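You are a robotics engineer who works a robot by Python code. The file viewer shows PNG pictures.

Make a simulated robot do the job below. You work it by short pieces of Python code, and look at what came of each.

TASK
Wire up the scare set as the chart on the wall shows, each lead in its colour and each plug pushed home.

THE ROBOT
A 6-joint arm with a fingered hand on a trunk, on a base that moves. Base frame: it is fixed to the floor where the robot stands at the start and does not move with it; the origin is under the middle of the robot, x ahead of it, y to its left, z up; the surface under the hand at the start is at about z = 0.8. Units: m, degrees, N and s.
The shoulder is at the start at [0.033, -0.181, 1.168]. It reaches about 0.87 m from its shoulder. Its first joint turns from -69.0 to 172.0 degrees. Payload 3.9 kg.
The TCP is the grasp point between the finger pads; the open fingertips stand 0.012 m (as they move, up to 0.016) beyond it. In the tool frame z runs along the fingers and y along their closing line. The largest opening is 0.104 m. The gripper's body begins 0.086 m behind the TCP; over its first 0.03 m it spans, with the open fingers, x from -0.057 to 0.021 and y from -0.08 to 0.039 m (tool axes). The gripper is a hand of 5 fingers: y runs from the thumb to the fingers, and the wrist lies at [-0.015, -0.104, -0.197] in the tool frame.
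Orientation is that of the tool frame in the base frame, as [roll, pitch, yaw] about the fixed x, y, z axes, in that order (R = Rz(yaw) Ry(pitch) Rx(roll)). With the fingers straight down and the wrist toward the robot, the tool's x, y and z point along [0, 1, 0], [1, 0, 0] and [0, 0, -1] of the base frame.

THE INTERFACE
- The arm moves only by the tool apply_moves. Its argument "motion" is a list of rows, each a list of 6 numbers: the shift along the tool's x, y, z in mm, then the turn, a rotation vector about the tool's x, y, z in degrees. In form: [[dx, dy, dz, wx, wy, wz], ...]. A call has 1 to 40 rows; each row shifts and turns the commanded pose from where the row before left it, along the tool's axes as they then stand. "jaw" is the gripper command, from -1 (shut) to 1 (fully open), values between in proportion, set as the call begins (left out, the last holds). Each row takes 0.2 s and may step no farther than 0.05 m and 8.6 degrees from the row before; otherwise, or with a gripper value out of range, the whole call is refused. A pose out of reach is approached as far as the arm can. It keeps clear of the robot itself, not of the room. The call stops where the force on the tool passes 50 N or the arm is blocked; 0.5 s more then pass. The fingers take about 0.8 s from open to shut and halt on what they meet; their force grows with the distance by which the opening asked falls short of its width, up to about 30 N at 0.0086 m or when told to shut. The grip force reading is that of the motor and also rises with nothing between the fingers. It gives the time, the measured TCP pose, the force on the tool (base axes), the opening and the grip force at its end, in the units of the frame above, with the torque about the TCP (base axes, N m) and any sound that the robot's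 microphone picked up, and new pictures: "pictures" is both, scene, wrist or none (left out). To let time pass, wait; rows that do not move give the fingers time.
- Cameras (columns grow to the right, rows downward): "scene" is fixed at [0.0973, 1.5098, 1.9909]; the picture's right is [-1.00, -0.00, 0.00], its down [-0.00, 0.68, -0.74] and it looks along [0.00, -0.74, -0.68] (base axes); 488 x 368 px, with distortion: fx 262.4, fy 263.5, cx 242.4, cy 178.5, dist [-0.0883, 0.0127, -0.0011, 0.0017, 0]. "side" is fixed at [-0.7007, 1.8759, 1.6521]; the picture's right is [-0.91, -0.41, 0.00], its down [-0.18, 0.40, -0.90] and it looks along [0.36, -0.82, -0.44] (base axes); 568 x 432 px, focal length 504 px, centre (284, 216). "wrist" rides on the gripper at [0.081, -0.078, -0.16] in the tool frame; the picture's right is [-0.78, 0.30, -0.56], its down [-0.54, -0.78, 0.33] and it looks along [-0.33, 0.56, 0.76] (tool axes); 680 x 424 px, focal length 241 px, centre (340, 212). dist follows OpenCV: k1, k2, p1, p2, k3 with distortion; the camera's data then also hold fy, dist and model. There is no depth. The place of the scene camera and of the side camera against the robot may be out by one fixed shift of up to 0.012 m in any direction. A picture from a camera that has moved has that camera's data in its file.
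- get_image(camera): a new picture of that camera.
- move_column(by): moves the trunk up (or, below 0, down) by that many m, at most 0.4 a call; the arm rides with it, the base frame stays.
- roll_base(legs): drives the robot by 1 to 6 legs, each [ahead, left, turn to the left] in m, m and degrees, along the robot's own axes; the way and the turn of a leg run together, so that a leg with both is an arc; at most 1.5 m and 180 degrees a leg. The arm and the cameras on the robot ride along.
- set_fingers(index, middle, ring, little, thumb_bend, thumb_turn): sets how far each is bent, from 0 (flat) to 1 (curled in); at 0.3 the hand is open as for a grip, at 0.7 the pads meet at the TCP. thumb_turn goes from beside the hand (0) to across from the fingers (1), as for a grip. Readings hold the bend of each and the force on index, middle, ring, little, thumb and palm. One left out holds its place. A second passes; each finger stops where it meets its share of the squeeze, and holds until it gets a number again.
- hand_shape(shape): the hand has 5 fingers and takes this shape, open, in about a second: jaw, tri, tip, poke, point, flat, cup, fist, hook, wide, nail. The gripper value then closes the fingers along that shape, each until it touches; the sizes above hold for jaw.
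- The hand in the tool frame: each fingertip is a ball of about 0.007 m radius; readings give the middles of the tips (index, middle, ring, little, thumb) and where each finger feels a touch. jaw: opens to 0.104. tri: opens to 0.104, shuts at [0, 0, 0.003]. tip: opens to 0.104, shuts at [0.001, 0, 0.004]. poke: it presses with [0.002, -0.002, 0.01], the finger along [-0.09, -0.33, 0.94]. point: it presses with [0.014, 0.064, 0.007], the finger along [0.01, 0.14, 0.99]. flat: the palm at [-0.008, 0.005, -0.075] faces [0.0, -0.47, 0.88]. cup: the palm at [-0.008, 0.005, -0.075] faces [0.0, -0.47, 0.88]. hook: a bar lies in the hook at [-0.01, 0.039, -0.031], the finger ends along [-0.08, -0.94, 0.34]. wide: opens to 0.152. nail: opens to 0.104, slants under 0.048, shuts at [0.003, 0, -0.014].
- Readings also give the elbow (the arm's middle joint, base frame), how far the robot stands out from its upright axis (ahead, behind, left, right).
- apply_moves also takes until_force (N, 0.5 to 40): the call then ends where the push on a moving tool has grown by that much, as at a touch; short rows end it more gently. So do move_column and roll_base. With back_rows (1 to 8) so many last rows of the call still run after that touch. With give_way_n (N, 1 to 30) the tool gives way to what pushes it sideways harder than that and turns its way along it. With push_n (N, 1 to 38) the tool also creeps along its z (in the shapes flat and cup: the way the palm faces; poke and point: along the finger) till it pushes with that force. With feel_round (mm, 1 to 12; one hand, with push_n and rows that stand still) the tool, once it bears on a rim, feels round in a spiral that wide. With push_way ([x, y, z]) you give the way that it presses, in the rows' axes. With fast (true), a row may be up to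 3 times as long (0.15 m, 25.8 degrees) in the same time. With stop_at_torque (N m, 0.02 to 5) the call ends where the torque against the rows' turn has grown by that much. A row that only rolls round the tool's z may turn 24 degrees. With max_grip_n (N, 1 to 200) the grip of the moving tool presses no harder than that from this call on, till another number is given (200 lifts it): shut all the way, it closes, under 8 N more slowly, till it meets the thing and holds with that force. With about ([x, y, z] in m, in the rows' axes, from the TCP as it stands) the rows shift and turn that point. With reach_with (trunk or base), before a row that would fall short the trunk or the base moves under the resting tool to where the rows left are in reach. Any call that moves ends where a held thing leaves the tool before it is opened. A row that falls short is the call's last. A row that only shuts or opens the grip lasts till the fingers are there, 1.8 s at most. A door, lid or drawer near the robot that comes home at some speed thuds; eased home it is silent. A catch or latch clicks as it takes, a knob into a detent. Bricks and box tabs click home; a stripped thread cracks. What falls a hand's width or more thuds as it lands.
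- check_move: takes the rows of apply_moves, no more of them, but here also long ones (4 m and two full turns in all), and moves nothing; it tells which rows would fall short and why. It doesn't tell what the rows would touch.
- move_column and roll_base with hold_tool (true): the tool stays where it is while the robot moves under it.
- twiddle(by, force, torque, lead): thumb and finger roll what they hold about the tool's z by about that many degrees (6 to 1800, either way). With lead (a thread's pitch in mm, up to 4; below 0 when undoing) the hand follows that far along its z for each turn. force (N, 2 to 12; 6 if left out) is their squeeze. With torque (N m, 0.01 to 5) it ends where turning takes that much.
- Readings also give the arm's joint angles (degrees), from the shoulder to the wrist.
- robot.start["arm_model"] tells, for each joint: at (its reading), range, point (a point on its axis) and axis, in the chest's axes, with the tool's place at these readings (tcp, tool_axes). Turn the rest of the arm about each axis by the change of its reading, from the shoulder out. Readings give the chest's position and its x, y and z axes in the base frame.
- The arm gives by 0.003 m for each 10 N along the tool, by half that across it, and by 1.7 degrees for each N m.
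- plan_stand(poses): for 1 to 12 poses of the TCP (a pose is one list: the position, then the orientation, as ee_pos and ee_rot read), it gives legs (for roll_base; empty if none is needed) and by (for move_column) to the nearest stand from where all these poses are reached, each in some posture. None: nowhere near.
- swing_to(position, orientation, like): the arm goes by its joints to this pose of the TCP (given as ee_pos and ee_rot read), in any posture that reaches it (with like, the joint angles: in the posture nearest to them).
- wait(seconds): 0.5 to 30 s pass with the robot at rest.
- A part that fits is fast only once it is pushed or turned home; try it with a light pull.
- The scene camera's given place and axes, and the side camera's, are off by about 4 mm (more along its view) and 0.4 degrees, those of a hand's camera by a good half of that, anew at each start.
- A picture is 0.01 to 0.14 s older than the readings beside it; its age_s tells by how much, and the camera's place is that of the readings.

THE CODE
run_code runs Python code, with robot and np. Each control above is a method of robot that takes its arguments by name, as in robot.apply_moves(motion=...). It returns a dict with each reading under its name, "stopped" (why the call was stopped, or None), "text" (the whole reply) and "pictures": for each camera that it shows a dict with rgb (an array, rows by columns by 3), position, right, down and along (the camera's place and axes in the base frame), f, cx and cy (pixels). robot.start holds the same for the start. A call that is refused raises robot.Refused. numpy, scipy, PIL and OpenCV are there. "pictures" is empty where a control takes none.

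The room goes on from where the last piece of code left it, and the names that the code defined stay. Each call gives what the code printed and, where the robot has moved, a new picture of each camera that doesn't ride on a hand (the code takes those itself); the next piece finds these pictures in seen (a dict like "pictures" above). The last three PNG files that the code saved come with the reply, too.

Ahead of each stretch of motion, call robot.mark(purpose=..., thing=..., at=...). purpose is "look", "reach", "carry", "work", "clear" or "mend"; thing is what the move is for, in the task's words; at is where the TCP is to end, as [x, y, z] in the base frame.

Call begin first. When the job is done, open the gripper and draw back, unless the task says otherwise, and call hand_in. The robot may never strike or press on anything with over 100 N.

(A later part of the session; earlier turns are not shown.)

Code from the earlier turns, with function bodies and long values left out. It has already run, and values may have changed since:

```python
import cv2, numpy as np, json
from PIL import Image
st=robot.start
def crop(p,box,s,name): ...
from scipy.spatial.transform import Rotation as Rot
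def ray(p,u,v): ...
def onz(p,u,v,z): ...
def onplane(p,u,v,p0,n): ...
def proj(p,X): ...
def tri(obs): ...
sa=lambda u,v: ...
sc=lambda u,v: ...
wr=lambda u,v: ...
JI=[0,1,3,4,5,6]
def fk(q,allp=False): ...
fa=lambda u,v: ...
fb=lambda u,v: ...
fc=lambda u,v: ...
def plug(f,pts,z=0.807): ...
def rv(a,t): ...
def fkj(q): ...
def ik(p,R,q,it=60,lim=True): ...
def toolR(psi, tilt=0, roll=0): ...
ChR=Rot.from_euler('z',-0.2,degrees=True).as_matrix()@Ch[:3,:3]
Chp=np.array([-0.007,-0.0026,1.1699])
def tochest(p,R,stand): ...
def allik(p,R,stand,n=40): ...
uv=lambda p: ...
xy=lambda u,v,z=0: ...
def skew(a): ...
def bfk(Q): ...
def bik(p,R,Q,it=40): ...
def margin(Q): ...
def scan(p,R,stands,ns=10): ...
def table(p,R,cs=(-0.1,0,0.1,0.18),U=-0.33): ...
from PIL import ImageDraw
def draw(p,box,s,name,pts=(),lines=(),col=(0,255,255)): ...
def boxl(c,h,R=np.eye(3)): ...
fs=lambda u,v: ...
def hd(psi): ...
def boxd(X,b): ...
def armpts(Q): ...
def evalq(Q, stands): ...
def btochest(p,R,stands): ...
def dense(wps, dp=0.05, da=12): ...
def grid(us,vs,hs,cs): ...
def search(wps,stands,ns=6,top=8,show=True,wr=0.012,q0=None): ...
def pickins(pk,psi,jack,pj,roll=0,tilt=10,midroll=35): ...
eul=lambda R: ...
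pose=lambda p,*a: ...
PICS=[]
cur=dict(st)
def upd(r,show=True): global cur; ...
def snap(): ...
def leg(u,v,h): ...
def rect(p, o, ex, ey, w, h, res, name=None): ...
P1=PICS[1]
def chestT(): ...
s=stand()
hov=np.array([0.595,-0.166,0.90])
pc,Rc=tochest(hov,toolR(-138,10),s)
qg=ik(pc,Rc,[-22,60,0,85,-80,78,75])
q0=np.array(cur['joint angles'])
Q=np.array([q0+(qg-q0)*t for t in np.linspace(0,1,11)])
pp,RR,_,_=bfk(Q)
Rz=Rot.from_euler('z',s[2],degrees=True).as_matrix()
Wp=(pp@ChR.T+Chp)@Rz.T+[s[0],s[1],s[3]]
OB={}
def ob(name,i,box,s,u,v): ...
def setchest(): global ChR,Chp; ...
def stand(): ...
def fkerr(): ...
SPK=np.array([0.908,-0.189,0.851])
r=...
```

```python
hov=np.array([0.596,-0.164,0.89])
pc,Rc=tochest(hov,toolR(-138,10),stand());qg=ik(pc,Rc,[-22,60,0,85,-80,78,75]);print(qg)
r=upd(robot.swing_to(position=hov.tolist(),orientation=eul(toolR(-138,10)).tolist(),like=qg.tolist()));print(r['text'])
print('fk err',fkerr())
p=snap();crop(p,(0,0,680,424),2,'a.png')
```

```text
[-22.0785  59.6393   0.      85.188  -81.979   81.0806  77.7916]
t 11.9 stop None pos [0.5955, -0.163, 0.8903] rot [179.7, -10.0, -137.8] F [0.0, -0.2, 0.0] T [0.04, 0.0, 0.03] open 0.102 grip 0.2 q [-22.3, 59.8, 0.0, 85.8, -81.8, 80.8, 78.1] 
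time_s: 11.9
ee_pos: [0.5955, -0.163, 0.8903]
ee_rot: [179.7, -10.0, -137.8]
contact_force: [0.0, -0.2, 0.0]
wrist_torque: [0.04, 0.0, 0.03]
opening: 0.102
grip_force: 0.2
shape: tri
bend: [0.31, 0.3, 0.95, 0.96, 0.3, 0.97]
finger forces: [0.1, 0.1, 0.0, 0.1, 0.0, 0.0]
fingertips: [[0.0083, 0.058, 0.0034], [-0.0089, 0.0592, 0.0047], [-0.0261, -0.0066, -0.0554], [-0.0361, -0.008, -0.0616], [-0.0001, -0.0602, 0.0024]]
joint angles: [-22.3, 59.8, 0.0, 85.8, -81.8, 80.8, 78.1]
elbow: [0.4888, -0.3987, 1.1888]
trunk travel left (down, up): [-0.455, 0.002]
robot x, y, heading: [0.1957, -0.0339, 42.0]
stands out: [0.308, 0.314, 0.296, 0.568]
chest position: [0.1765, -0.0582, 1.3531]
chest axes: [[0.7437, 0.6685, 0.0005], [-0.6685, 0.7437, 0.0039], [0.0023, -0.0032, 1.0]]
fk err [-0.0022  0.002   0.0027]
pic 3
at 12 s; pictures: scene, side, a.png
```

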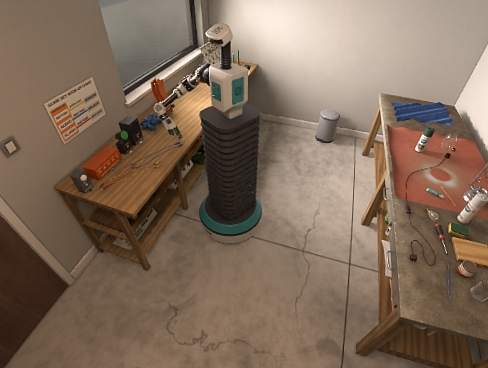

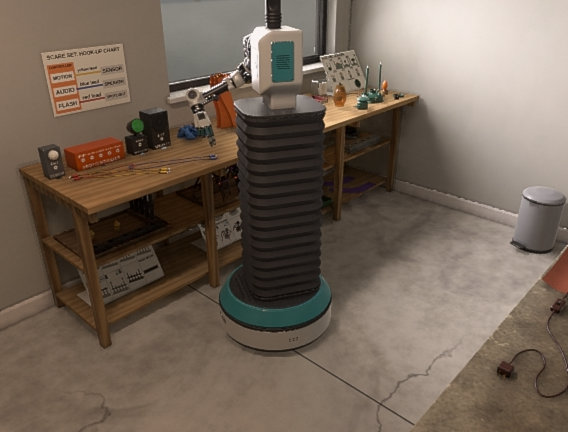

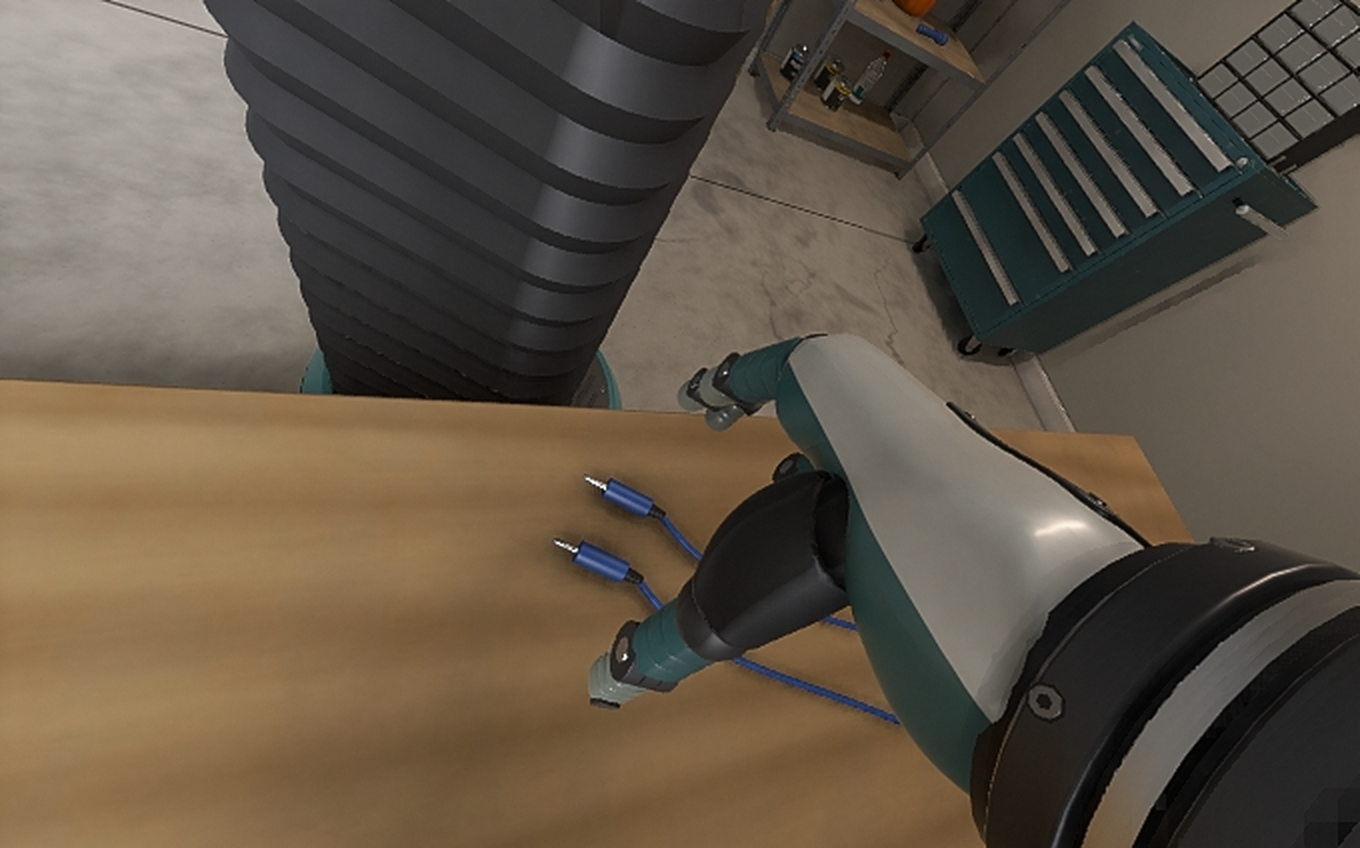

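```python
def Rof(e):return Rot.from_euler('xyz',e,degrees=True).as_matrix()
for p in PICS:
    R=Rof(p['ee_rot']);print(R.T@(p['position']-p['ee_pos']),R.T@p['right'],R.T@p['down'],R.T@p['along'])
P3=PICS[3]
crop(P3,(270,228,345,300),14,'a.png')
def draw(p,box,s,name,pts=(),lines=(),balls=(),col=(0,255,255)):
    im=Image.fromarray(p['rgb']).crop(box);im=im.resize((int(im.width*s),int(im.height*s)),Image.BICUBIC);d=ImageDraw.Draw(im)
    f=lambda X:tuple((proj(p,X)-np.array(box[:2]))*s)
    for X in pts:
        u,v=f(X);d.ellipse([u-3,v-3,u+3,v+3],outline=col)
    for L in lines:d.line([f(X) for X in L],fill=col)
    for X,r in balls:
        o=np.array(p['position']);a=X-o;D=np.linalg.norm(a);a=a/D;e1=np.cross(a,[0.1,0.2,1]);e1/=np.linalg.norm(e1);e2=np.cross(a,e1)
        d.line([f(X+r*(np.cos(t)*e1+np.sin(t)*e2)) for t in np.linspace(0,2*np.pi,40)],fill=col)
    im.save(name)
R=Rof(cur['ee_rot']);tips=np.array(cur['fingertips'])@R.T+cur['ee_pos']
draw(P3,(325,165,400,230),14,'b.png',balls=[(t,0.007) for t in tips])
draw(P3,(280,300,350,365),14,'c.png',balls=[(t,0.007) for t in tips])
```

```text
[ 0.0803 -0.0795 -0.1599] [-0.7744  0.2948 -0.5599] [-0.5361 -0.7757  0.3327] [-0.3363  0.5579  0.7588]
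[ 0.0804 -0.0787 -0.1587] [-0.7775  0.2967 -0.5546] [-0.5344 -0.7765  0.3338] [-0.3316  0.5558  0.7624]
[ 0.0795 -0.079  -0.1588] [-0.7777  0.2966 -0.5543] [-0.5338 -0.7771  0.3333] [-0.3319  0.555   0.7627]
[ 0.0824 -0.079  -0.1581] [-0.7737  0.2958 -0.5601] [-0.5364 -0.7764  0.3309] [-0.337   0.5566  0.7594]
at 12 s; pictures: a.png, b.png, c.png
```

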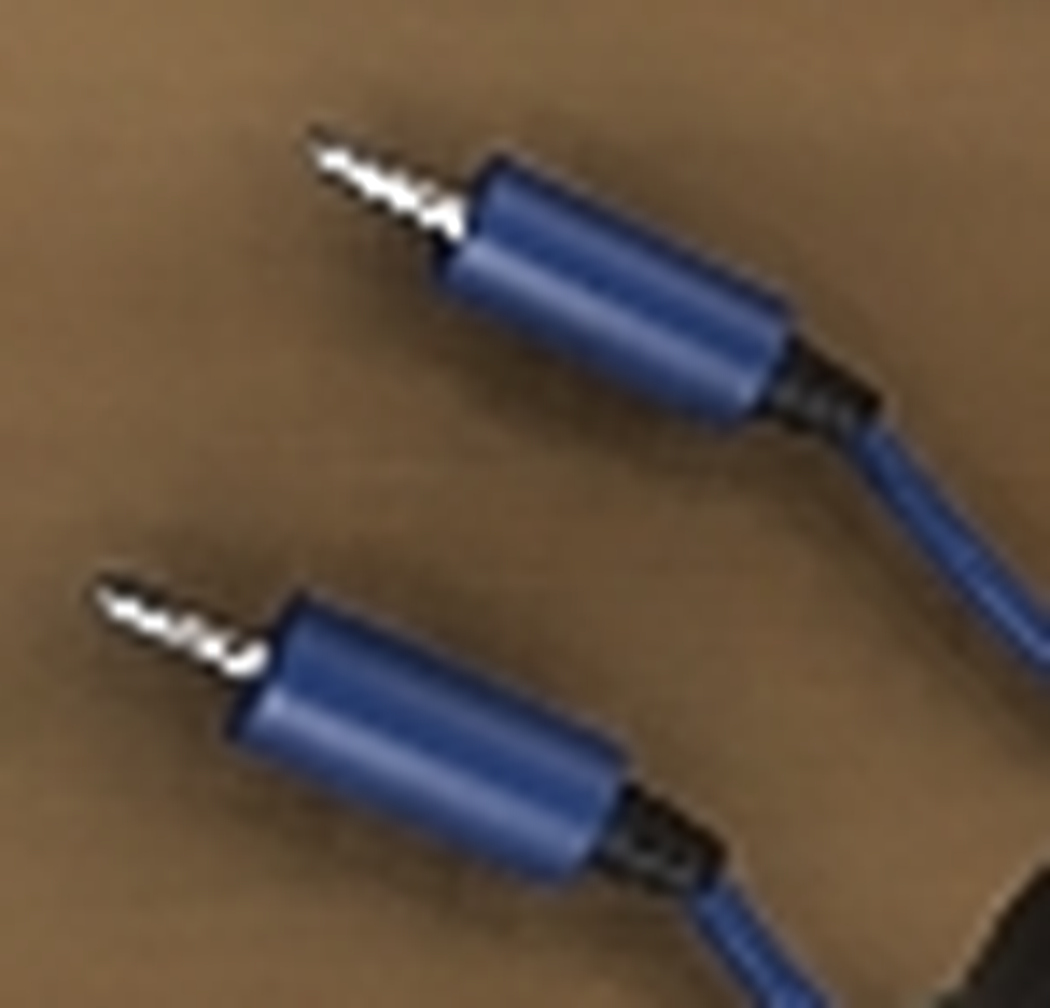

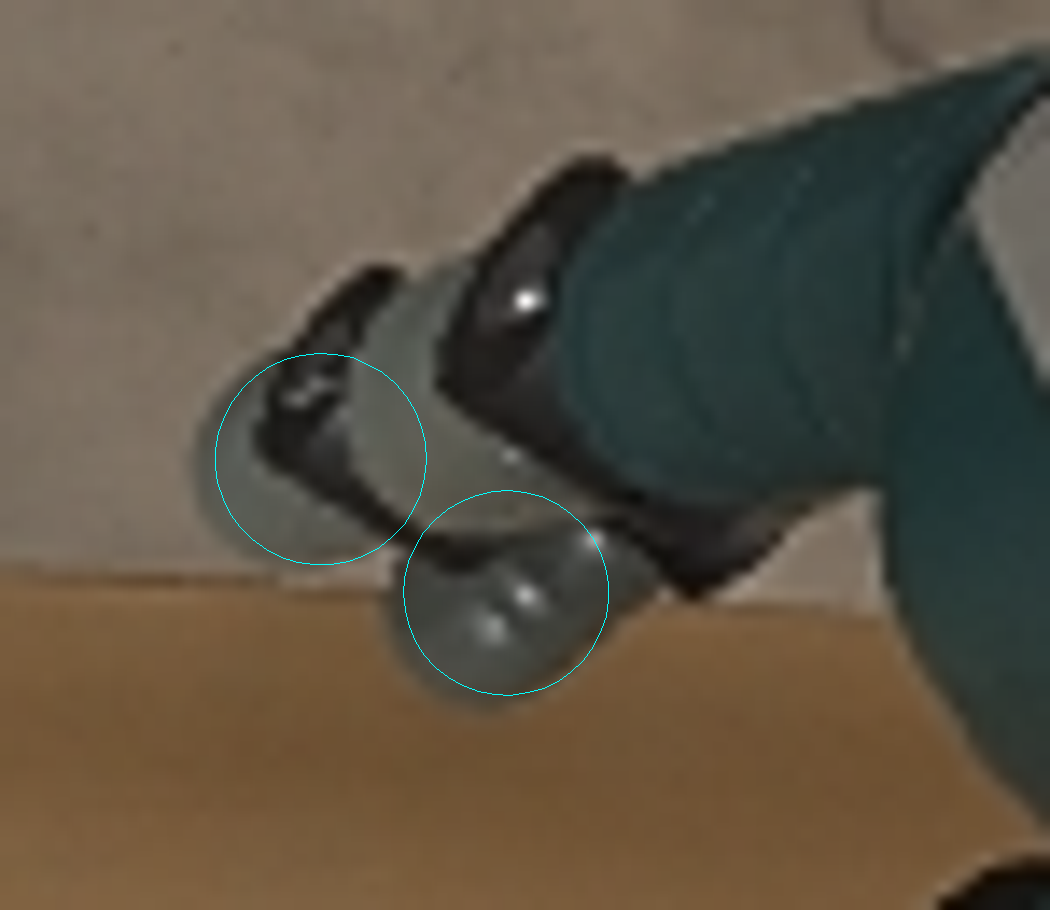

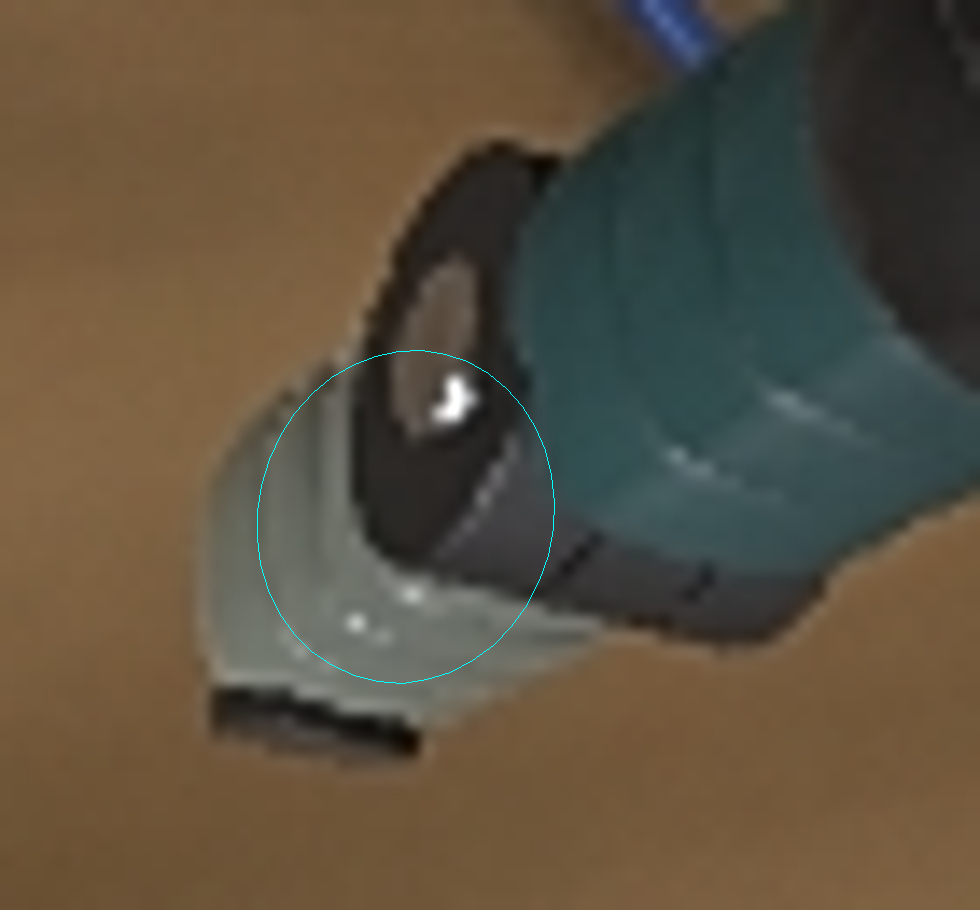

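```python
from scipy.optimize import least_squares
from scipy.ndimage import map_coordinates,gaussian_filter
ob('b2tip',3,(270,228),14,90,586);ob('b2tip',0,(140,140),14,802,680)
ob('b1tip',3,(270,228),14,307,146);ob('b1tip',0,(140,140),14,398,702)
ob('b2f',3,(270,228),14,265,666);ob('b2f',0,(140,140),14,780,565)
ob('b1f',3,(270,228),14,468,214);ob('b1f',0,(140,140),14,372,583)
ob('b2r',3,(270,228),14,595,825);ob('b2r',0,(140,140),14,740,360)
ob('b1r',3,(270,228),14,764,371);ob('b1r',0,(140,140),14,335,363)
T={}
for k,o in OB.items():
    T[k],e=tri([(PICS[i],u,v) for i,u,v in o]);print(k,T[k],e)
for z in(0.807,0.809,0.811):
    X=[onz(P3,270+u/14,228+v/14,z) for u,v in[(90,586),(265,666),(595,825),(705,875)]]
    d=X[0]-X[2];print(z,X[2],np.degrees(np.arctan2(d[1],d[0])),[np.linalg.norm(X[i]-X[i+1]).round(4) for i in range(3)])
crop(PICS[2],(0,0,680,424),2,'a.png')
```

```text
spk [ 0.908  -0.1892  0.851 ] [array([-0.5 ,  0.23]), array([0.69, 0.21])]
spkBL [ 0.9286 -0.1397  0.8015] [array([-0.7 ,  0.27]), array([0.87, 0.24])]
spkBR [ 0.8913 -0.2399  0.8047] [array([-0.83,  0.35]), array([1.19, 0.38])]
y1tip [0.6584 0.0987 0.8092] [array([-0.01,  0.02]), array([-0.03,  0.01])]
y2tip [0.6785 0.0647 0.8087] [array([-0.05,  0.01]), array([-0.  ,  0.02])]
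b2tip [ 0.5752 -0.1865  0.8031] [array([ 1.14, -0.32]), array([0.56, 0.54])]
b1tip [ 0.5488 -0.1572  0.8033] [array([ 0.9 , -0.19]), array([0.5 , 0.53])]
b2f [ 0.586  -0.1768  0.8037] [array([ 1.19, -0.31]), array([0.56, 0.61])]
b1f [ 0.559  -0.1473  0.8041] [array([ 0.81, -0.16]), array([0.43, 0.5 ])]
b2r [ 0.6073 -0.1579  0.8018] [array([ 0.66, -0.15]), array([0.28, 0.38])]
b1r [ 0.5801 -0.1285  0.8025] [array([ 0.53, -0.1 ]), array([0.25, 0.36])]
0.807 [ 0.6072 -0.1606  0.807 ] -138.3049610041964 [np.float64(0.0143), np.float64(0.0281), np.float64(0.0095)]
0.809 [ 0.6072 -0.1614  0.809 ] -138.30496100419646 [np.float64(0.0142), np.float64(0.0279), np.float64(0.0095)]
0.811 [ 0.6072 -0.1622  0.811 ] -138.30496100419646 [np.float64(0.0141), np.float64(0.0276), np.float64(0.0094)]
at 12 s; pictures: a.png
```

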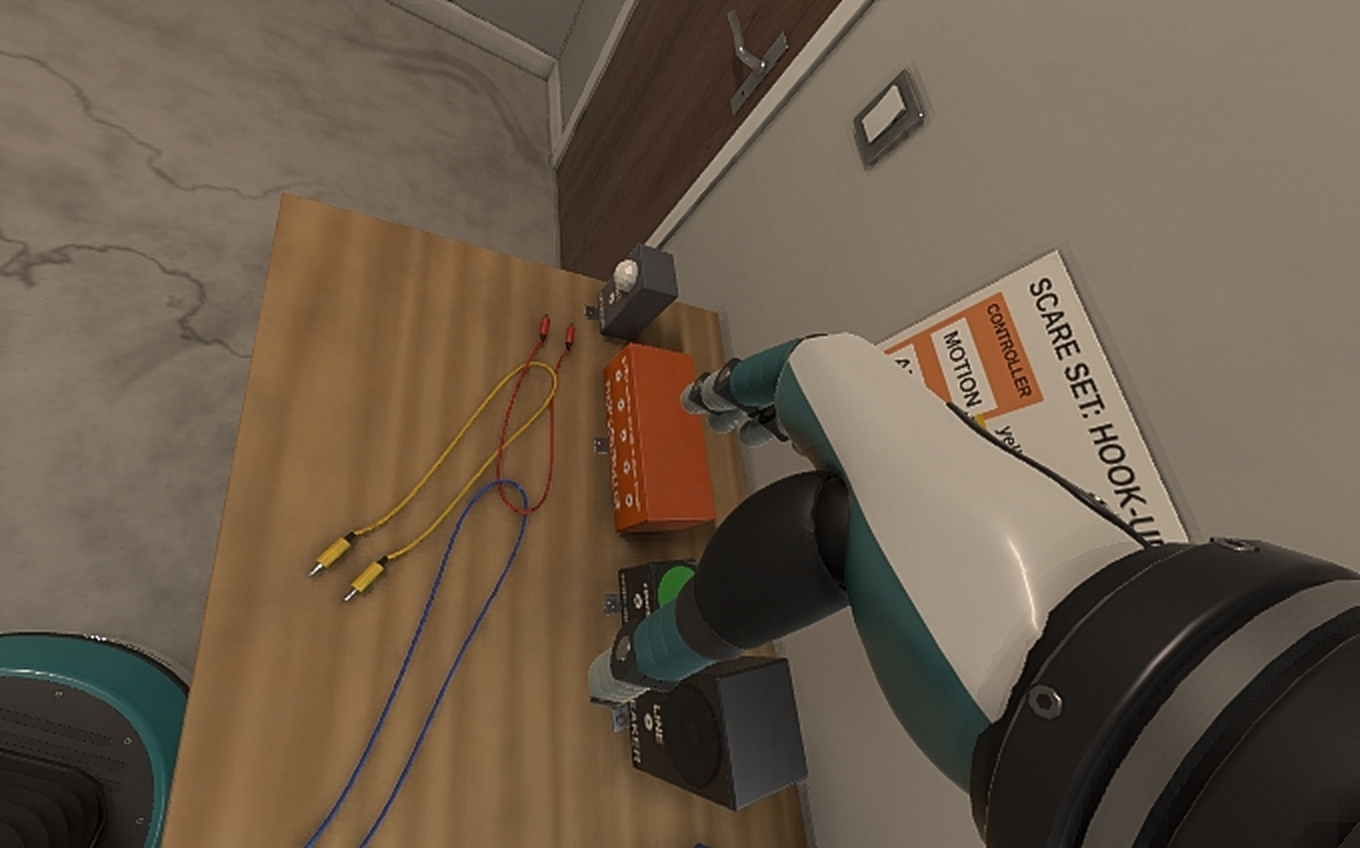

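```python
def camR(p):return Rot.from_matrix(np.array([p['right'],p['down'],p['along']]).T).as_matrix()
def mount():
    Ms=[Rof(p['ee_rot']).T@camR(p) for p in PICS];ts=[Rof(p['ee_rot']).T@(p['position']-p['ee_pos']) for p in PICS]
    return Rot.from_matrix(np.array(Ms)).mean().as_matrix(),np.mean(ts,0)
MR,Mt=mount();print(MR.T,Mt)
def toolfromcam(p):
    R=camR(p)@MR.T;return p['position']-R@Mt,R
for p in PICS:
    t,R=toolfromcam(p);print(t,eul(R),'|',p['ee_pos'],p['ee_rot'])
print(st['text'][:0],robot.check_move(motion=[[0,0,10,0,0,0]])['text'])
print(P3['position'].tolist(),P3['right'].tolist())
```

```text
[[-0.7758  0.296  -0.5572]
 [-0.5352 -0.7765  0.3327]
 [-0.3342  0.5563  0.7608]] [ 0.0806 -0.079  -0.1589]
[ 0.4728 -0.3367  1.0663] [-179.9153   -0.044    89.9997] | [ 0.4729 -0.3359  1.0649] [-179.8   -0.2   90. ]
[0.7723 0.0327 1.0645] [-179.8558   -0.283   132.0186] | [0.7723 0.0323 1.065 ] [-179.9   -0.1  132. ]
[0.7727 0.0315 1.2442] [-179.9129   -0.285   131.9816] | [0.7724 0.0322 1.2447] [-180.    -0.1  132. ]
[ 0.5945 -0.1637  0.8901] [ 179.6842   -9.7881 -137.8012] | [ 0.5955 -0.163   0.8903] [ 179.7  -10.  -137.8]
 every row is in reach
fingertips at the last pose, as now bent (base frame): [[0.55, -0.128, 0.879], [0.561, -0.116, 0.875], [0.625, -0.148, 0.93], [0.634, -0.14, 0.934], [0.635, -0.21, 0.878]]
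[0.6093, -0.2582, 1.0599] [0.44, 0.7943, 0.4188]
at 12 s; pictures: scene, side
```

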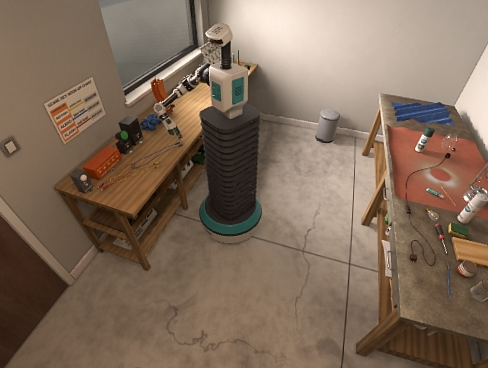

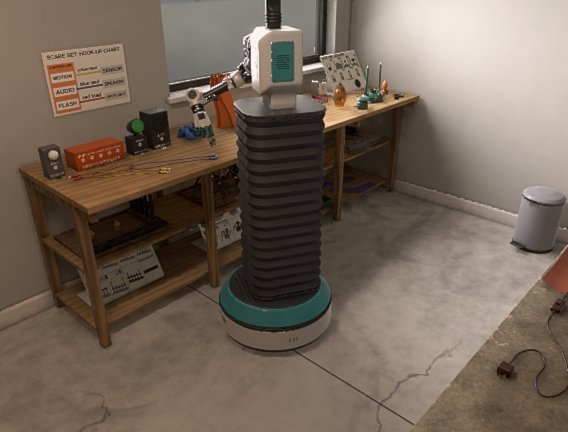

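```python
from scipy.interpolate import PchipInterpolator
def angs(R):
    # inverse of toolR
    M=R@Rot.from_euler('x',180,degrees=True).as_matrix().T
    a=Rot.from_matrix(M).as_euler('ZXY',degrees=True);return np.array([a[0],-a[2],a[1]])
CMD=[hov.copy(),toolR(-138,10)]
def plan(wps,dp=0.03,da=7.0,ease=True,start=None):
    p0,R0=start or CMD
    W=[np.r_[p0,angs(R0)]]+[np.r_[np.array(w[0],float),w[1:]] for w in wps];W=np.array(W,float)
    d=np.diff(W,axis=0);c=np.maximum(np.maximum(np.linalg.norm(d[:,:3],axis=1)/dp,np.linalg.norm(d[:,3:],axis=1)/da),1e-6)
    f=PchipInterpolator(np.r_[0,np.cumsum(c)],W);s=np.linspace(0,c.sum(),600);X=f(s)
    Rs=Rot.from_matrix(np.array([toolR(*x[3:]) for x in X]))
    e=np.maximum(np.linalg.norm(np.diff(X[:,:3],axis=0),axis=1)/dp,np.degrees((Rs[1:]*Rs[:-1].inv()).magnitude())/da);L=np.r_[0,np.cumsum(e)]
    if ease and L[-1]>2:
        n=int(np.ceil(L[-1]+1));wt=np.ones(n);wt[0]=wt[-1]=0.5
    else:n=max(1,int(np.ceil(L[-1]-1e-6)));wt=np.ones(n)
    t=np.cumsum(wt)/wt.sum()*L[-1];Y=f(np.interp(t,L,s));Y[-1]=W[-1]
    return [(y[:3],toolR(*y[3:])) for y in Y]
def rowsof(poses,start=None):
    p,R=start or CMD;rows=[]
    for p1,R1 in poses:
        rows.append([*map(float,R.T@(p1-p)*1000),*map(float,Rot.from_matrix(R.T@R1).as_rotvec(degrees=True))]);p,R=p1,R1
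    return rows
def sim(poses,show=True):
    q=np.array(cur['joint angles']);s=stand();Q=[]
    for p,R in poses:
        q1=ik(*tochest(p,R,s),q)
        if q1 is None:print('IK fails at',len(Q));return None
        Q.append(q1);q=q1
    Q=np.array(Q);m=np.stack(evalq(Q,np.tile(s,(len(Q),1))),1)
    if show:print('rows',len(Q),'min margin,sv,room,own',m.min(0),'max step',np.abs(np.diff(np.vstack([cur['joint angles'],Q]),axis=0)).max().round(1),'end',Q[-1][JI].round())
    return Q
def run(poses,extra=0,**kw):
    global CMD
    rows=rowsof(poses)+[[0]*6]*extra
    r=upd(robot.apply_moves(motion=rows,**kw))
    if r['stopped'] is None and 'push_n' not in kw and 'give_way_n' not in kw:CMD=[poses[-1][0].copy(),poses[-1][1].copy()]
    else:CMD=[np.array(r['ee_pos']),Rof(r['ee_rot'])]
    print('  meas-cmd mm',((np.array(r['ee_pos'])-poses[-1][0])*1000).round(1),'angs',angs(Rof(r['ee_rot'])).round(1),'tips',[r['fingertips'][i] for i in(0,1,4)],'ff',r['finger forces'])
    return r
def go(wps,dp=0.03,da=7.0,extra=0,**kw):
    P=plan(wps,dp,da);assert sim(P) is not None;return run(P,extra,**kw)
jawof=lambda o:o/0.104*2-1
rear=np.array([0.6072,-0.1598,0.806]);psi=-138.3
g=rear+0.008*hd(psi);print(g)
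r=go([(g+[0,0,0.034],psi,7,-4)],dp=0.015,jaw=jawof(0.026))
p=snap();crop(p,(260,200,400,320),8,'a.png')
```

```text
[ 0.6012 -0.1651  0.806 ]
rows 5 min margin,sv,room,own [31.6093  0.064   0.1404  0.1374] max step 3.0 end [-17.  51.  74. -86.  83.  67.]
t 13.4 stop None pos [0.5998, -0.1633, 0.8396] rot [175.7, -7.0, -137.7] F [0.5, -0.1, 0.0] T [-0.01, -0.02, -0.02] open 0.0277 grip 0.1 q [-17.7, 51.0, 0.0, 74.5, -85.5, 83.0, 67.1] 
  meas-cmd mm [-1.4  1.8 -0.4] angs [-138.2    7.    -4.3] tips [[0.0086, 0.0198, 0.0038], [-0.0093, 0.0216, 0.0041], [0.0, -0.0235, 0.0029]] ff [0.0, 0.0, 0.0, 0.1, 0.1, 0.1]
pic 4
at 13 s; pictures: scene, side, a.png
```

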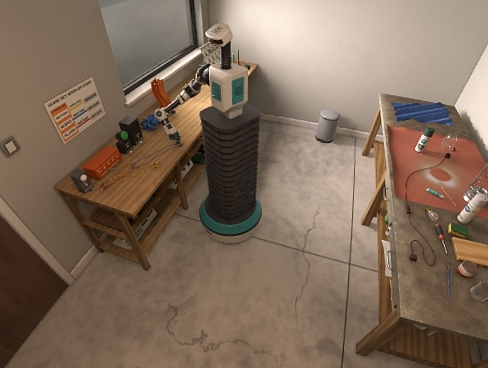

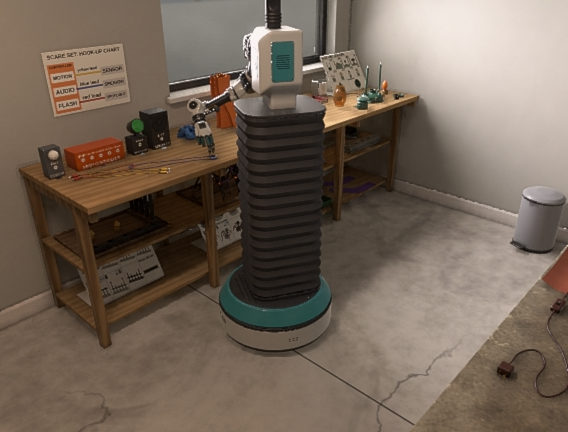

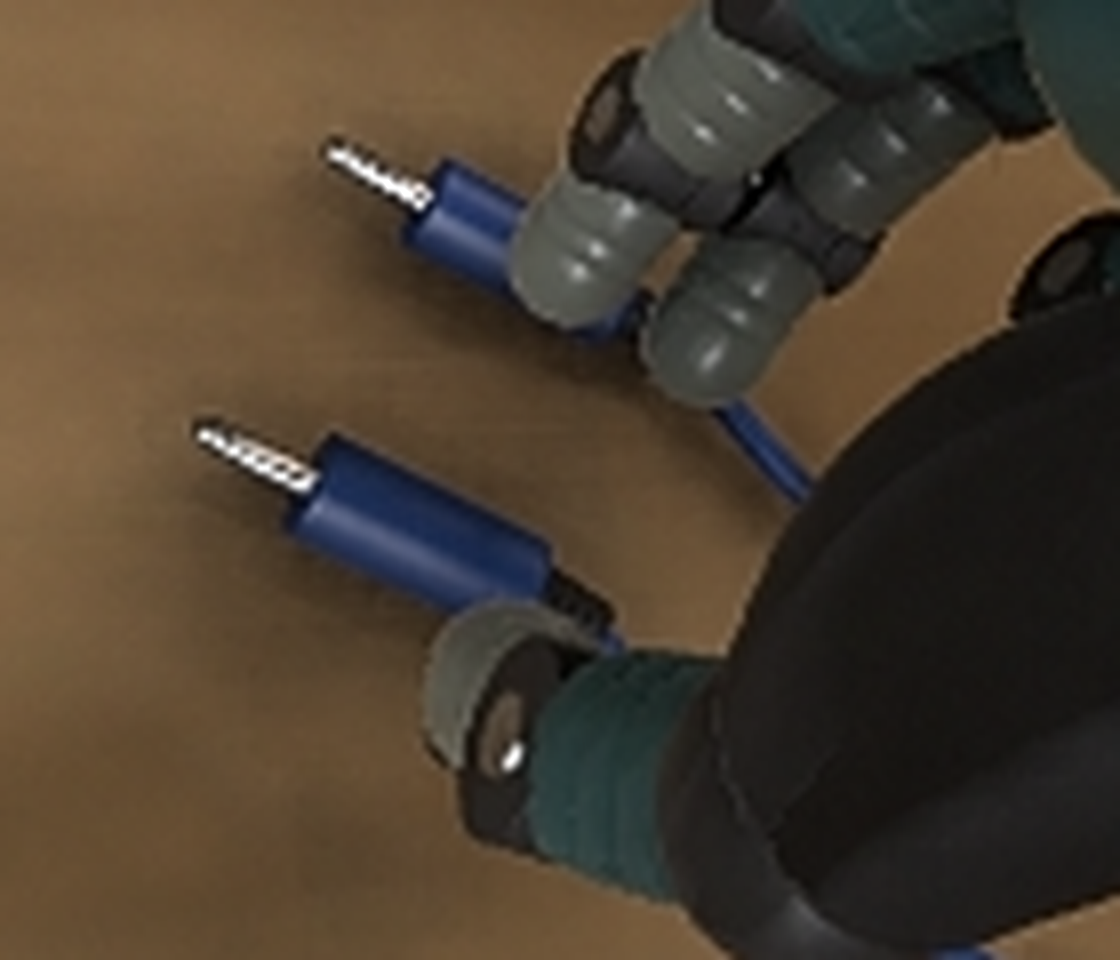

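```python
def toolpose(p):
    t,R=toolfromcam(p);Rm=Rot.from_matrix(np.array([R,Rof(p['ee_rot'])])).mean().as_matrix()
    # average both readings, at the TCP
    return (t+p['ee_pos'])/2,Rm
DM=np.zeros(6) # correction of the mount, camera axes: shift m, turn rad
def camof(t,R,dm=None):
    dm=DM if dm is None else dm
    Rc=R@MR@Rot.from_rotvec(dm[3:]).as_matrix()
    return dict(position=t+R@(Mt+MR@dm[:3]),right=Rc[:,0],down=Rc[:,1],along=Rc[:,2],f=241.2,cx=340.,cy=212.)
def CP(i):
    p=PICS[i];c=camof(*p.get('pose',None) or toolpose(p));c['rgb']=p['rgb'];return c
def CT(i):
    c=camof(np.zeros(3),np.eye(3));c['rgb']=PICS[i]['rgb'];return c
PICS[4]['tips']=np.array(cur['fingertips'])
draw(CT(4),(305,205,375,315),10,'a.png',balls=[(t,0.007) for t in PICS[4]['tips']])
ob('b2tip',4,(260,200),8,193,428);ob('b2f',4,(260,200),8,308,484);ob('b1tip',4,(260,200),8,324,148);ob('b1f',4,(260,200),8,425,200)
for k,o in OB.items():
    T[k],e=tri([(CP(i),u,v) for i,u,v in o]);print(k,T[k],e)
for i in(0,3,4):
    print(i,[onz(CP(i),u,v,0.806) for k in('b2tip','b2f') for j,u,v in OB[k] if j==i])
print(toolpose(PICS[4])[0],CMD[0])
```

```text
spk [ 0.9077 -0.1891  0.8512] [array([-0.11,  0.05]), array([0.16, 0.04])]
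spkBL [ 0.9283 -0.1396  0.8016] [array([-0.31,  0.11]), array([0.4, 0.1])]
spkBR [ 0.891  -0.2397  0.805 ] [array([-0.44,  0.18]), array([0.65, 0.19])]
y1tip [0.6583 0.0987 0.8093] [array([0.65, 0.14]), array([-0.5 , -0.16])]
y2tip [0.6785 0.0647 0.8088] [array([0.54, 0.08]), array([-0.45, -0.13])]
b2tip [ 0.5754 -0.1858  0.8011] [array([ 1.09, -0.16]), array([0.65, 0.71]), array([ 0.38, -0.15])]
b1tip [ 0.5488 -0.1565  0.802 ] [array([ 0.85, -0.21]), array([0.57, 0.63]), array([0.23, 0.05])]
b2f [ 0.5862 -0.1761  0.8016] [array([ 1.  , -0.19]), array([0.67, 0.83]), array([ 0.65, -0.09])]
b1f [ 0.559  -0.1465  0.8022] [array([0.64, 0.  ]), array([0.5 , 0.71]), array([ 0.51, -0.11])]
b2r [ 0.6077 -0.1569  0.8   ] [array([ 0.69, -0.14]), array([0.31, 0.39])]
b1r [ 0.5803 -0.1274  0.801 ] [array([ 0.54, -0.08]), array([0.27, 0.37])]
0 [array([ 0.5738, -0.1852,  0.806 ]), array([ 0.5849, -0.1754,  0.806 ])]
3 [array([ 0.5757, -0.1882,  0.806 ]), array([ 0.5863, -0.1785,  0.806 ])]
4 [array([ 0.5764, -0.1882,  0.806 ]), array([ 0.5867, -0.1788,  0.806 ])]
[ 0.5996 -0.1634  0.8399] [ 0.6012 -0.1651  0.84  ]
at 13 s; pictures: a.png
```

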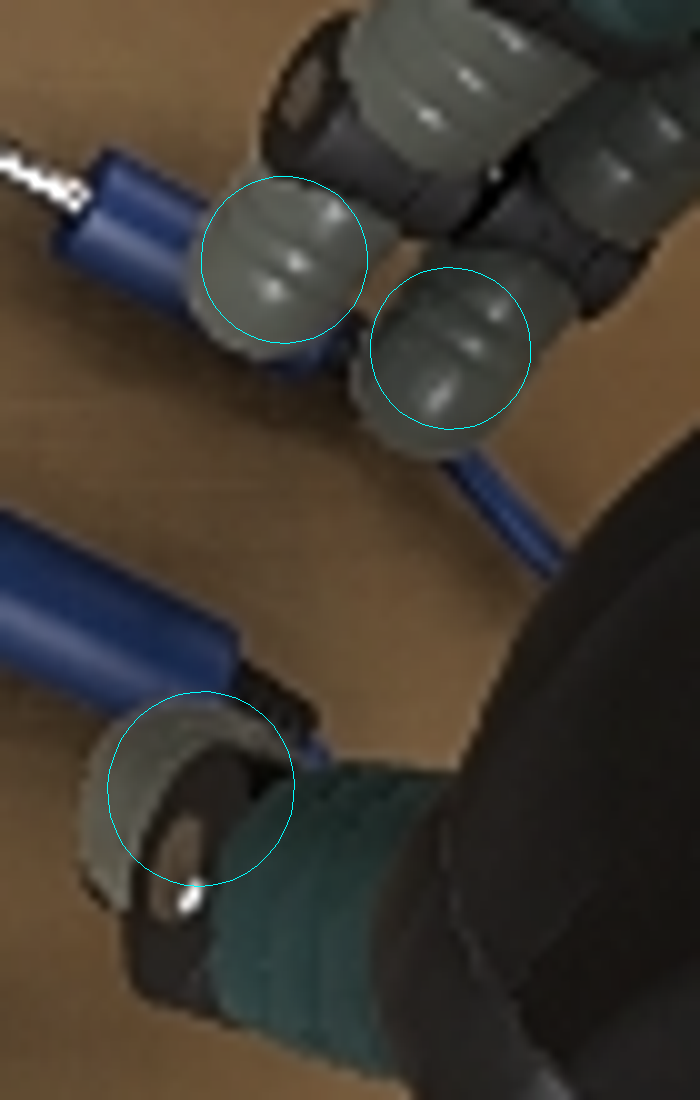

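```python
TIPOB=[(PICS[4]['tips'][0],305+26.9,205+27.6,1),(PICS[4]['tips'][1],305+43.3,205+37.8,1),(PICS[4]['tips'][4],305+17.5,205+79.5,2),
 (np.array([0.0083,0.058,0.0034]),325+299/14,165+466/14,1),(np.array([-0.0089,0.0592,0.0047]),325+485/14,165+610/14,1)]
crop(PICS[2],(145,255,205,310),14,'a.png');crop(PICS[2],(295,135,345,380),5,'b.png')
ob('corner',1,(0,0),2,268,52);ob('corner',2,(0,0),2,283,193);ob('corner',3,(0,0),2,1133,437)
ZP=['b2tip','b1tip','b2f','b1f','b2r','b1r','y1tip','y2tip'];ZT=['corner','spkBL','spkBR']
SIG={'corner':1.0,'spkBL':1.0,'spkBR':1.0}
EXTRA=[]
def BA(show=True,zt=None):
    global DM,T,ZTAB
    names=[k for k,o in OB.items() if len(o)>1 or k in ZP or k in ZT];idx=sorted({i for k in names for i,_,_ in OB[k]})
    base={i:toolpose(PICS[i]) for i in idx}
    X0=[tri([(CP(i),u,v) for i,u,v in OB[k]])[0] if len(OB[k])>1 else onz(CP(OB[k][0][0]),*OB[k][0][1:],0.803) for k in names]
    def unpack(x):
        dm=x[:6]*1e-3;z=x[6]*1e-3+0.8;D=x[7:7+6*len(idx)].reshape(-1,6)*1e-3;X=np.array(X0)+x[7+6*len(idx):].reshape(-1,3)*1e-3
        ps={i:(base[i][0]+d[:3],base[i][1]@Rot.from_rotvec(d[3:]).as_matrix()) for i,d in zip(idx,D)}
        return dm,z,D,dict(zip(names,X)),ps
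    def res(x):
        dm,z,D,X,ps=unpack(x);cs={i:camof(*ps[i],dm) for i in idx}
        r=[dm[:3]/0.002,dm[3:]/np.radians(0.25),(D[:,:3]/0.0004).ravel(),(D[:,3:]/np.radians(0.1)).ravel()]
        for k in names:
            for i,u,v in OB[k]:r.append((proj(cs[i],X[k])-[u,v])/SIG.get(k,0.35))
            if k in ZP:r.append([(X[k][2]-z-0.006)/0.0005])
            if k in ZT:r.append([(X[k][2]-z)/0.001])
        c=camof(np.zeros(3),np.eye(3),dm)
        for t,u,v,s in TIPOB:r.append((proj(c,t)-[u,v])/s)
        if zt is not None:r.append([(z-zt[0])/zt[1]])
        for f in EXTRA:r.append(f(X,z,dm))
        return np.concatenate(r)
    s=least_squares(res,np.zeros(7+6*len(idx)+3*len(names)),loss='soft_l1',f_scale=2)
    DM,ZTAB,D,T,ps=unpack(s.x)
    for i in idx:PICS[i]['pose']=ps[i]
    sd=np.sqrt(np.diag(np.linalg.inv(s.jac.T@s.jac)));SD=dict(zip(names,sd[7+6*len(idx):].reshape(-1,3)))
    if show:
        print('cost',round(s.cost,1),'n',len(s.fun)-len(s.x),'mount mm',(DM[:3]*1e3).round(1),'deg',np.degrees(DM[3:]).round(2),'sd',sd[:3].round(1),'table',round(ZTAB,4),sd[6].round(1))
        for k in (names if show is True else show):print(k,T[k],SD[k].round(1),[(i,*(proj(CP(i),T[k])-[u,v]).round(1).tolist()) for i,u,v in OB[k]])
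BA()
```

```text
cost 6.0 n 42 mount mm [ 0.8 -1.8  1.1] deg [-0.09  0.06 -0.09] sd [0.6 0.7 1. ] table 0.8008 1.1
spk [ 0.9111 -0.1901  0.8495] [1.4 1.  1.7] [(0, -0.1, 0.0), (1, 0.0, 0.0)]
spkBL [ 0.931  -0.1402  0.8007] [2.3 1.7 1.5] [(0, -0.4, -0.2), (1, 0.3, 0.3)]
spkBR [ 0.8953 -0.2417  0.801 ] [2.1 1.9 1.4] [(0, -0.4, 0.7), (1, 0.3, -0.2)]
y1tip [0.6607 0.0991 0.8069] [0.8 0.8 1.1] [(0, 0.0, 0.0), (1, -0.0, -0.1)]
y2tip [0.6809 0.0649 0.8068] [0.7 0.8 1.1] [(0, 0.1, -0.1), (1, -0.1, 0.0)]
b2tip [ 0.5752 -0.1866  0.8068] [0.4 0.4 1.2] [(3, 0.2, 0.0), (0, 0.1, 0.0), (4, -0.1, -0.1)]
b1tip [ 0.5491 -0.1575  0.8069] [0.5 0.5 1.1] [(3, 0.1, -0.0), (0, -0.0, -0.0), (4, -0.1, 0.0)]
b2f [ 0.5857 -0.177   0.8069] [0.4 0.5 1.2] [(3, 0.0, 0.0), (0, 0.1, 0.3), (4, 0.1, 0.0)]
b1f [ 0.5591 -0.1477  0.8069] [0.5 0.5 1.1] [(3, -0.1, 0.2), (0, -0.1, 0.2), (4, 0.1, -0.0)]
b2r [ 0.6067 -0.1586  0.8067] [0.5 0.5 1.2] [(3, -0.1, -0.1), (0, 0.0, -0.3)]
b1r [ 0.58   -0.1295  0.8068] [0.5 0.6 1.2] [(3, -0.2, -0.0), (0, -0.1, -0.2)]
corner [0.7362 0.5375 0.8008] [1.9 3.  1.5] [(1, 0.3, 0.2), (2, -0.2, -0.1), (3, 0.1, -0.4)]
at 13 s; pictures: a.png, b.png
```

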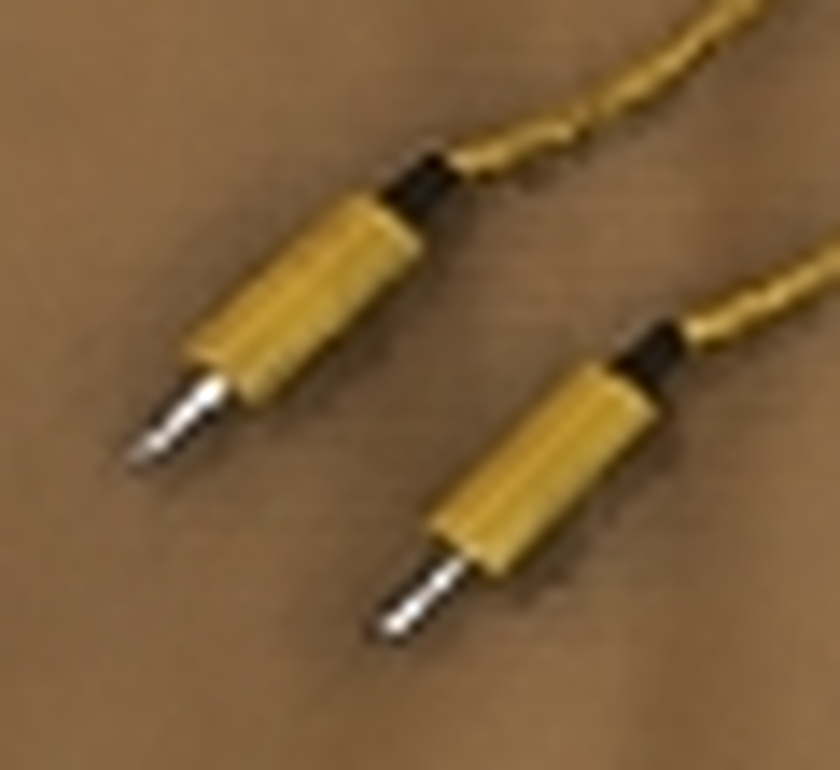

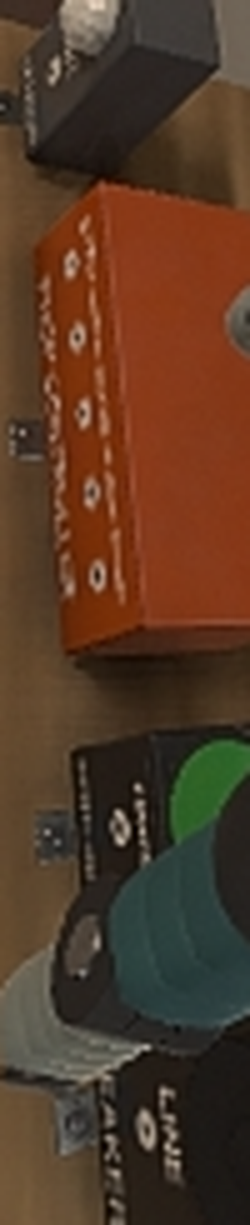

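```python
def sync(i=-1):
    global CMD
    p=PICS[i];t,R=p.get('pose',None) or toolpose(p);CMD=[t.copy(),R.copy()]
sync()
g=T['b2r']+0.0077*hd(psi);g[2]=0.810;print(g,CMD[0])
r=go([(g+[0,0,0.016],psi,7,-4),(g,psi,7,-4)],dp=0.004,until_force=2.0)
print(r['text'])
p=snap();crop(p,(260,200,400,320),8,'a.png')
```

```text
[ 0.6009 -0.1637  0.81  ] [ 0.5995 -0.1633  0.84  ]
rows 9 min margin,sv,room,own [30.5203  0.0785  0.1138  0.1286] max step 1.0 end [-14.  46.  68. -90.  84.  63.]
t 15.7 stop stopped in row 9: the force on the tool changed by as much as was asked; the commanded pose now lies on the row's line, as far along as the tool got pos [0.6029, -0.165, 0.814] rot [175.8, -6.9, -137.8] F [0.2, 0.1, 0.8] T [0.0, 0.04, -0.03] open 0.0267 grip 0.0 q [-14.4, 47.1, 0.0, 68.8, -89.7, 84.3, 63.7] 
  meas-cmd mm [ 2.  -1.3  4. ] angs [-138.3    6.9   -4.2] tips [[0.0086, 0.0198, 0.0038], [-0.0084, 0.0202, 0.0044], [-0.0006, -0.0211, 0.0026]] ff [0.1, 0.0, 0.0, 0.1, 0.1, 0.0]
time_s: 15.7
ee_pos: [0.6029, -0.165, 0.814]
ee_rot: [175.8, -6.9, -137.8]
contact_force: [0.2, 0.1, 0.8]
wrist_torque: [0.0, 0.04, -0.03]
opening: 0.0267
grip_force: 0.0
shape: tri
bend: [0.6, 0.6, 0.95, 0.96, 0.6, 1.0]
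finger forces: [0.1, 0.0, 0.0, 0.1, 0.1, 0.0]
fingertips: [[0.0086, 0.0198, 0.0038], [-0.0084, 0.0202, 0.0044], [-0.0261, -0.0066, -0.0554], [-0.0357, -0.0075, -0.0603], [-0.0006, -0.0211, 0.0026]]
joint angles: [-14.4, 47.1, 0.0, 68.8, -89.7, 84.3, 63.7]
elbow: [0.4673, -0.3632, 1.1273]
joints allow a turn about the tool's z of: [70.0, -50.0]
trunk travel left (down, up): [-0.456, 0.001]
robot x, y, heading: [0.1957, -0.0339, 42.0]
stands out: [0.304, 0.314, 0.296, 0.584]
chest position: [0.1766, -0.0581, 1.3531]
chest axes: [[0.7437, 0.6685, 0.0003], [-0.6685, 0.7437, 0.0039], [0.0024, -0.0031, 1.0]]
stopped in row 9: the force on the tool changed by as much as was asked; the commanded pose now lies on the row's line, as far along as the tool got
pic 5
at 16 s; pictures: scene, side, a.png
```

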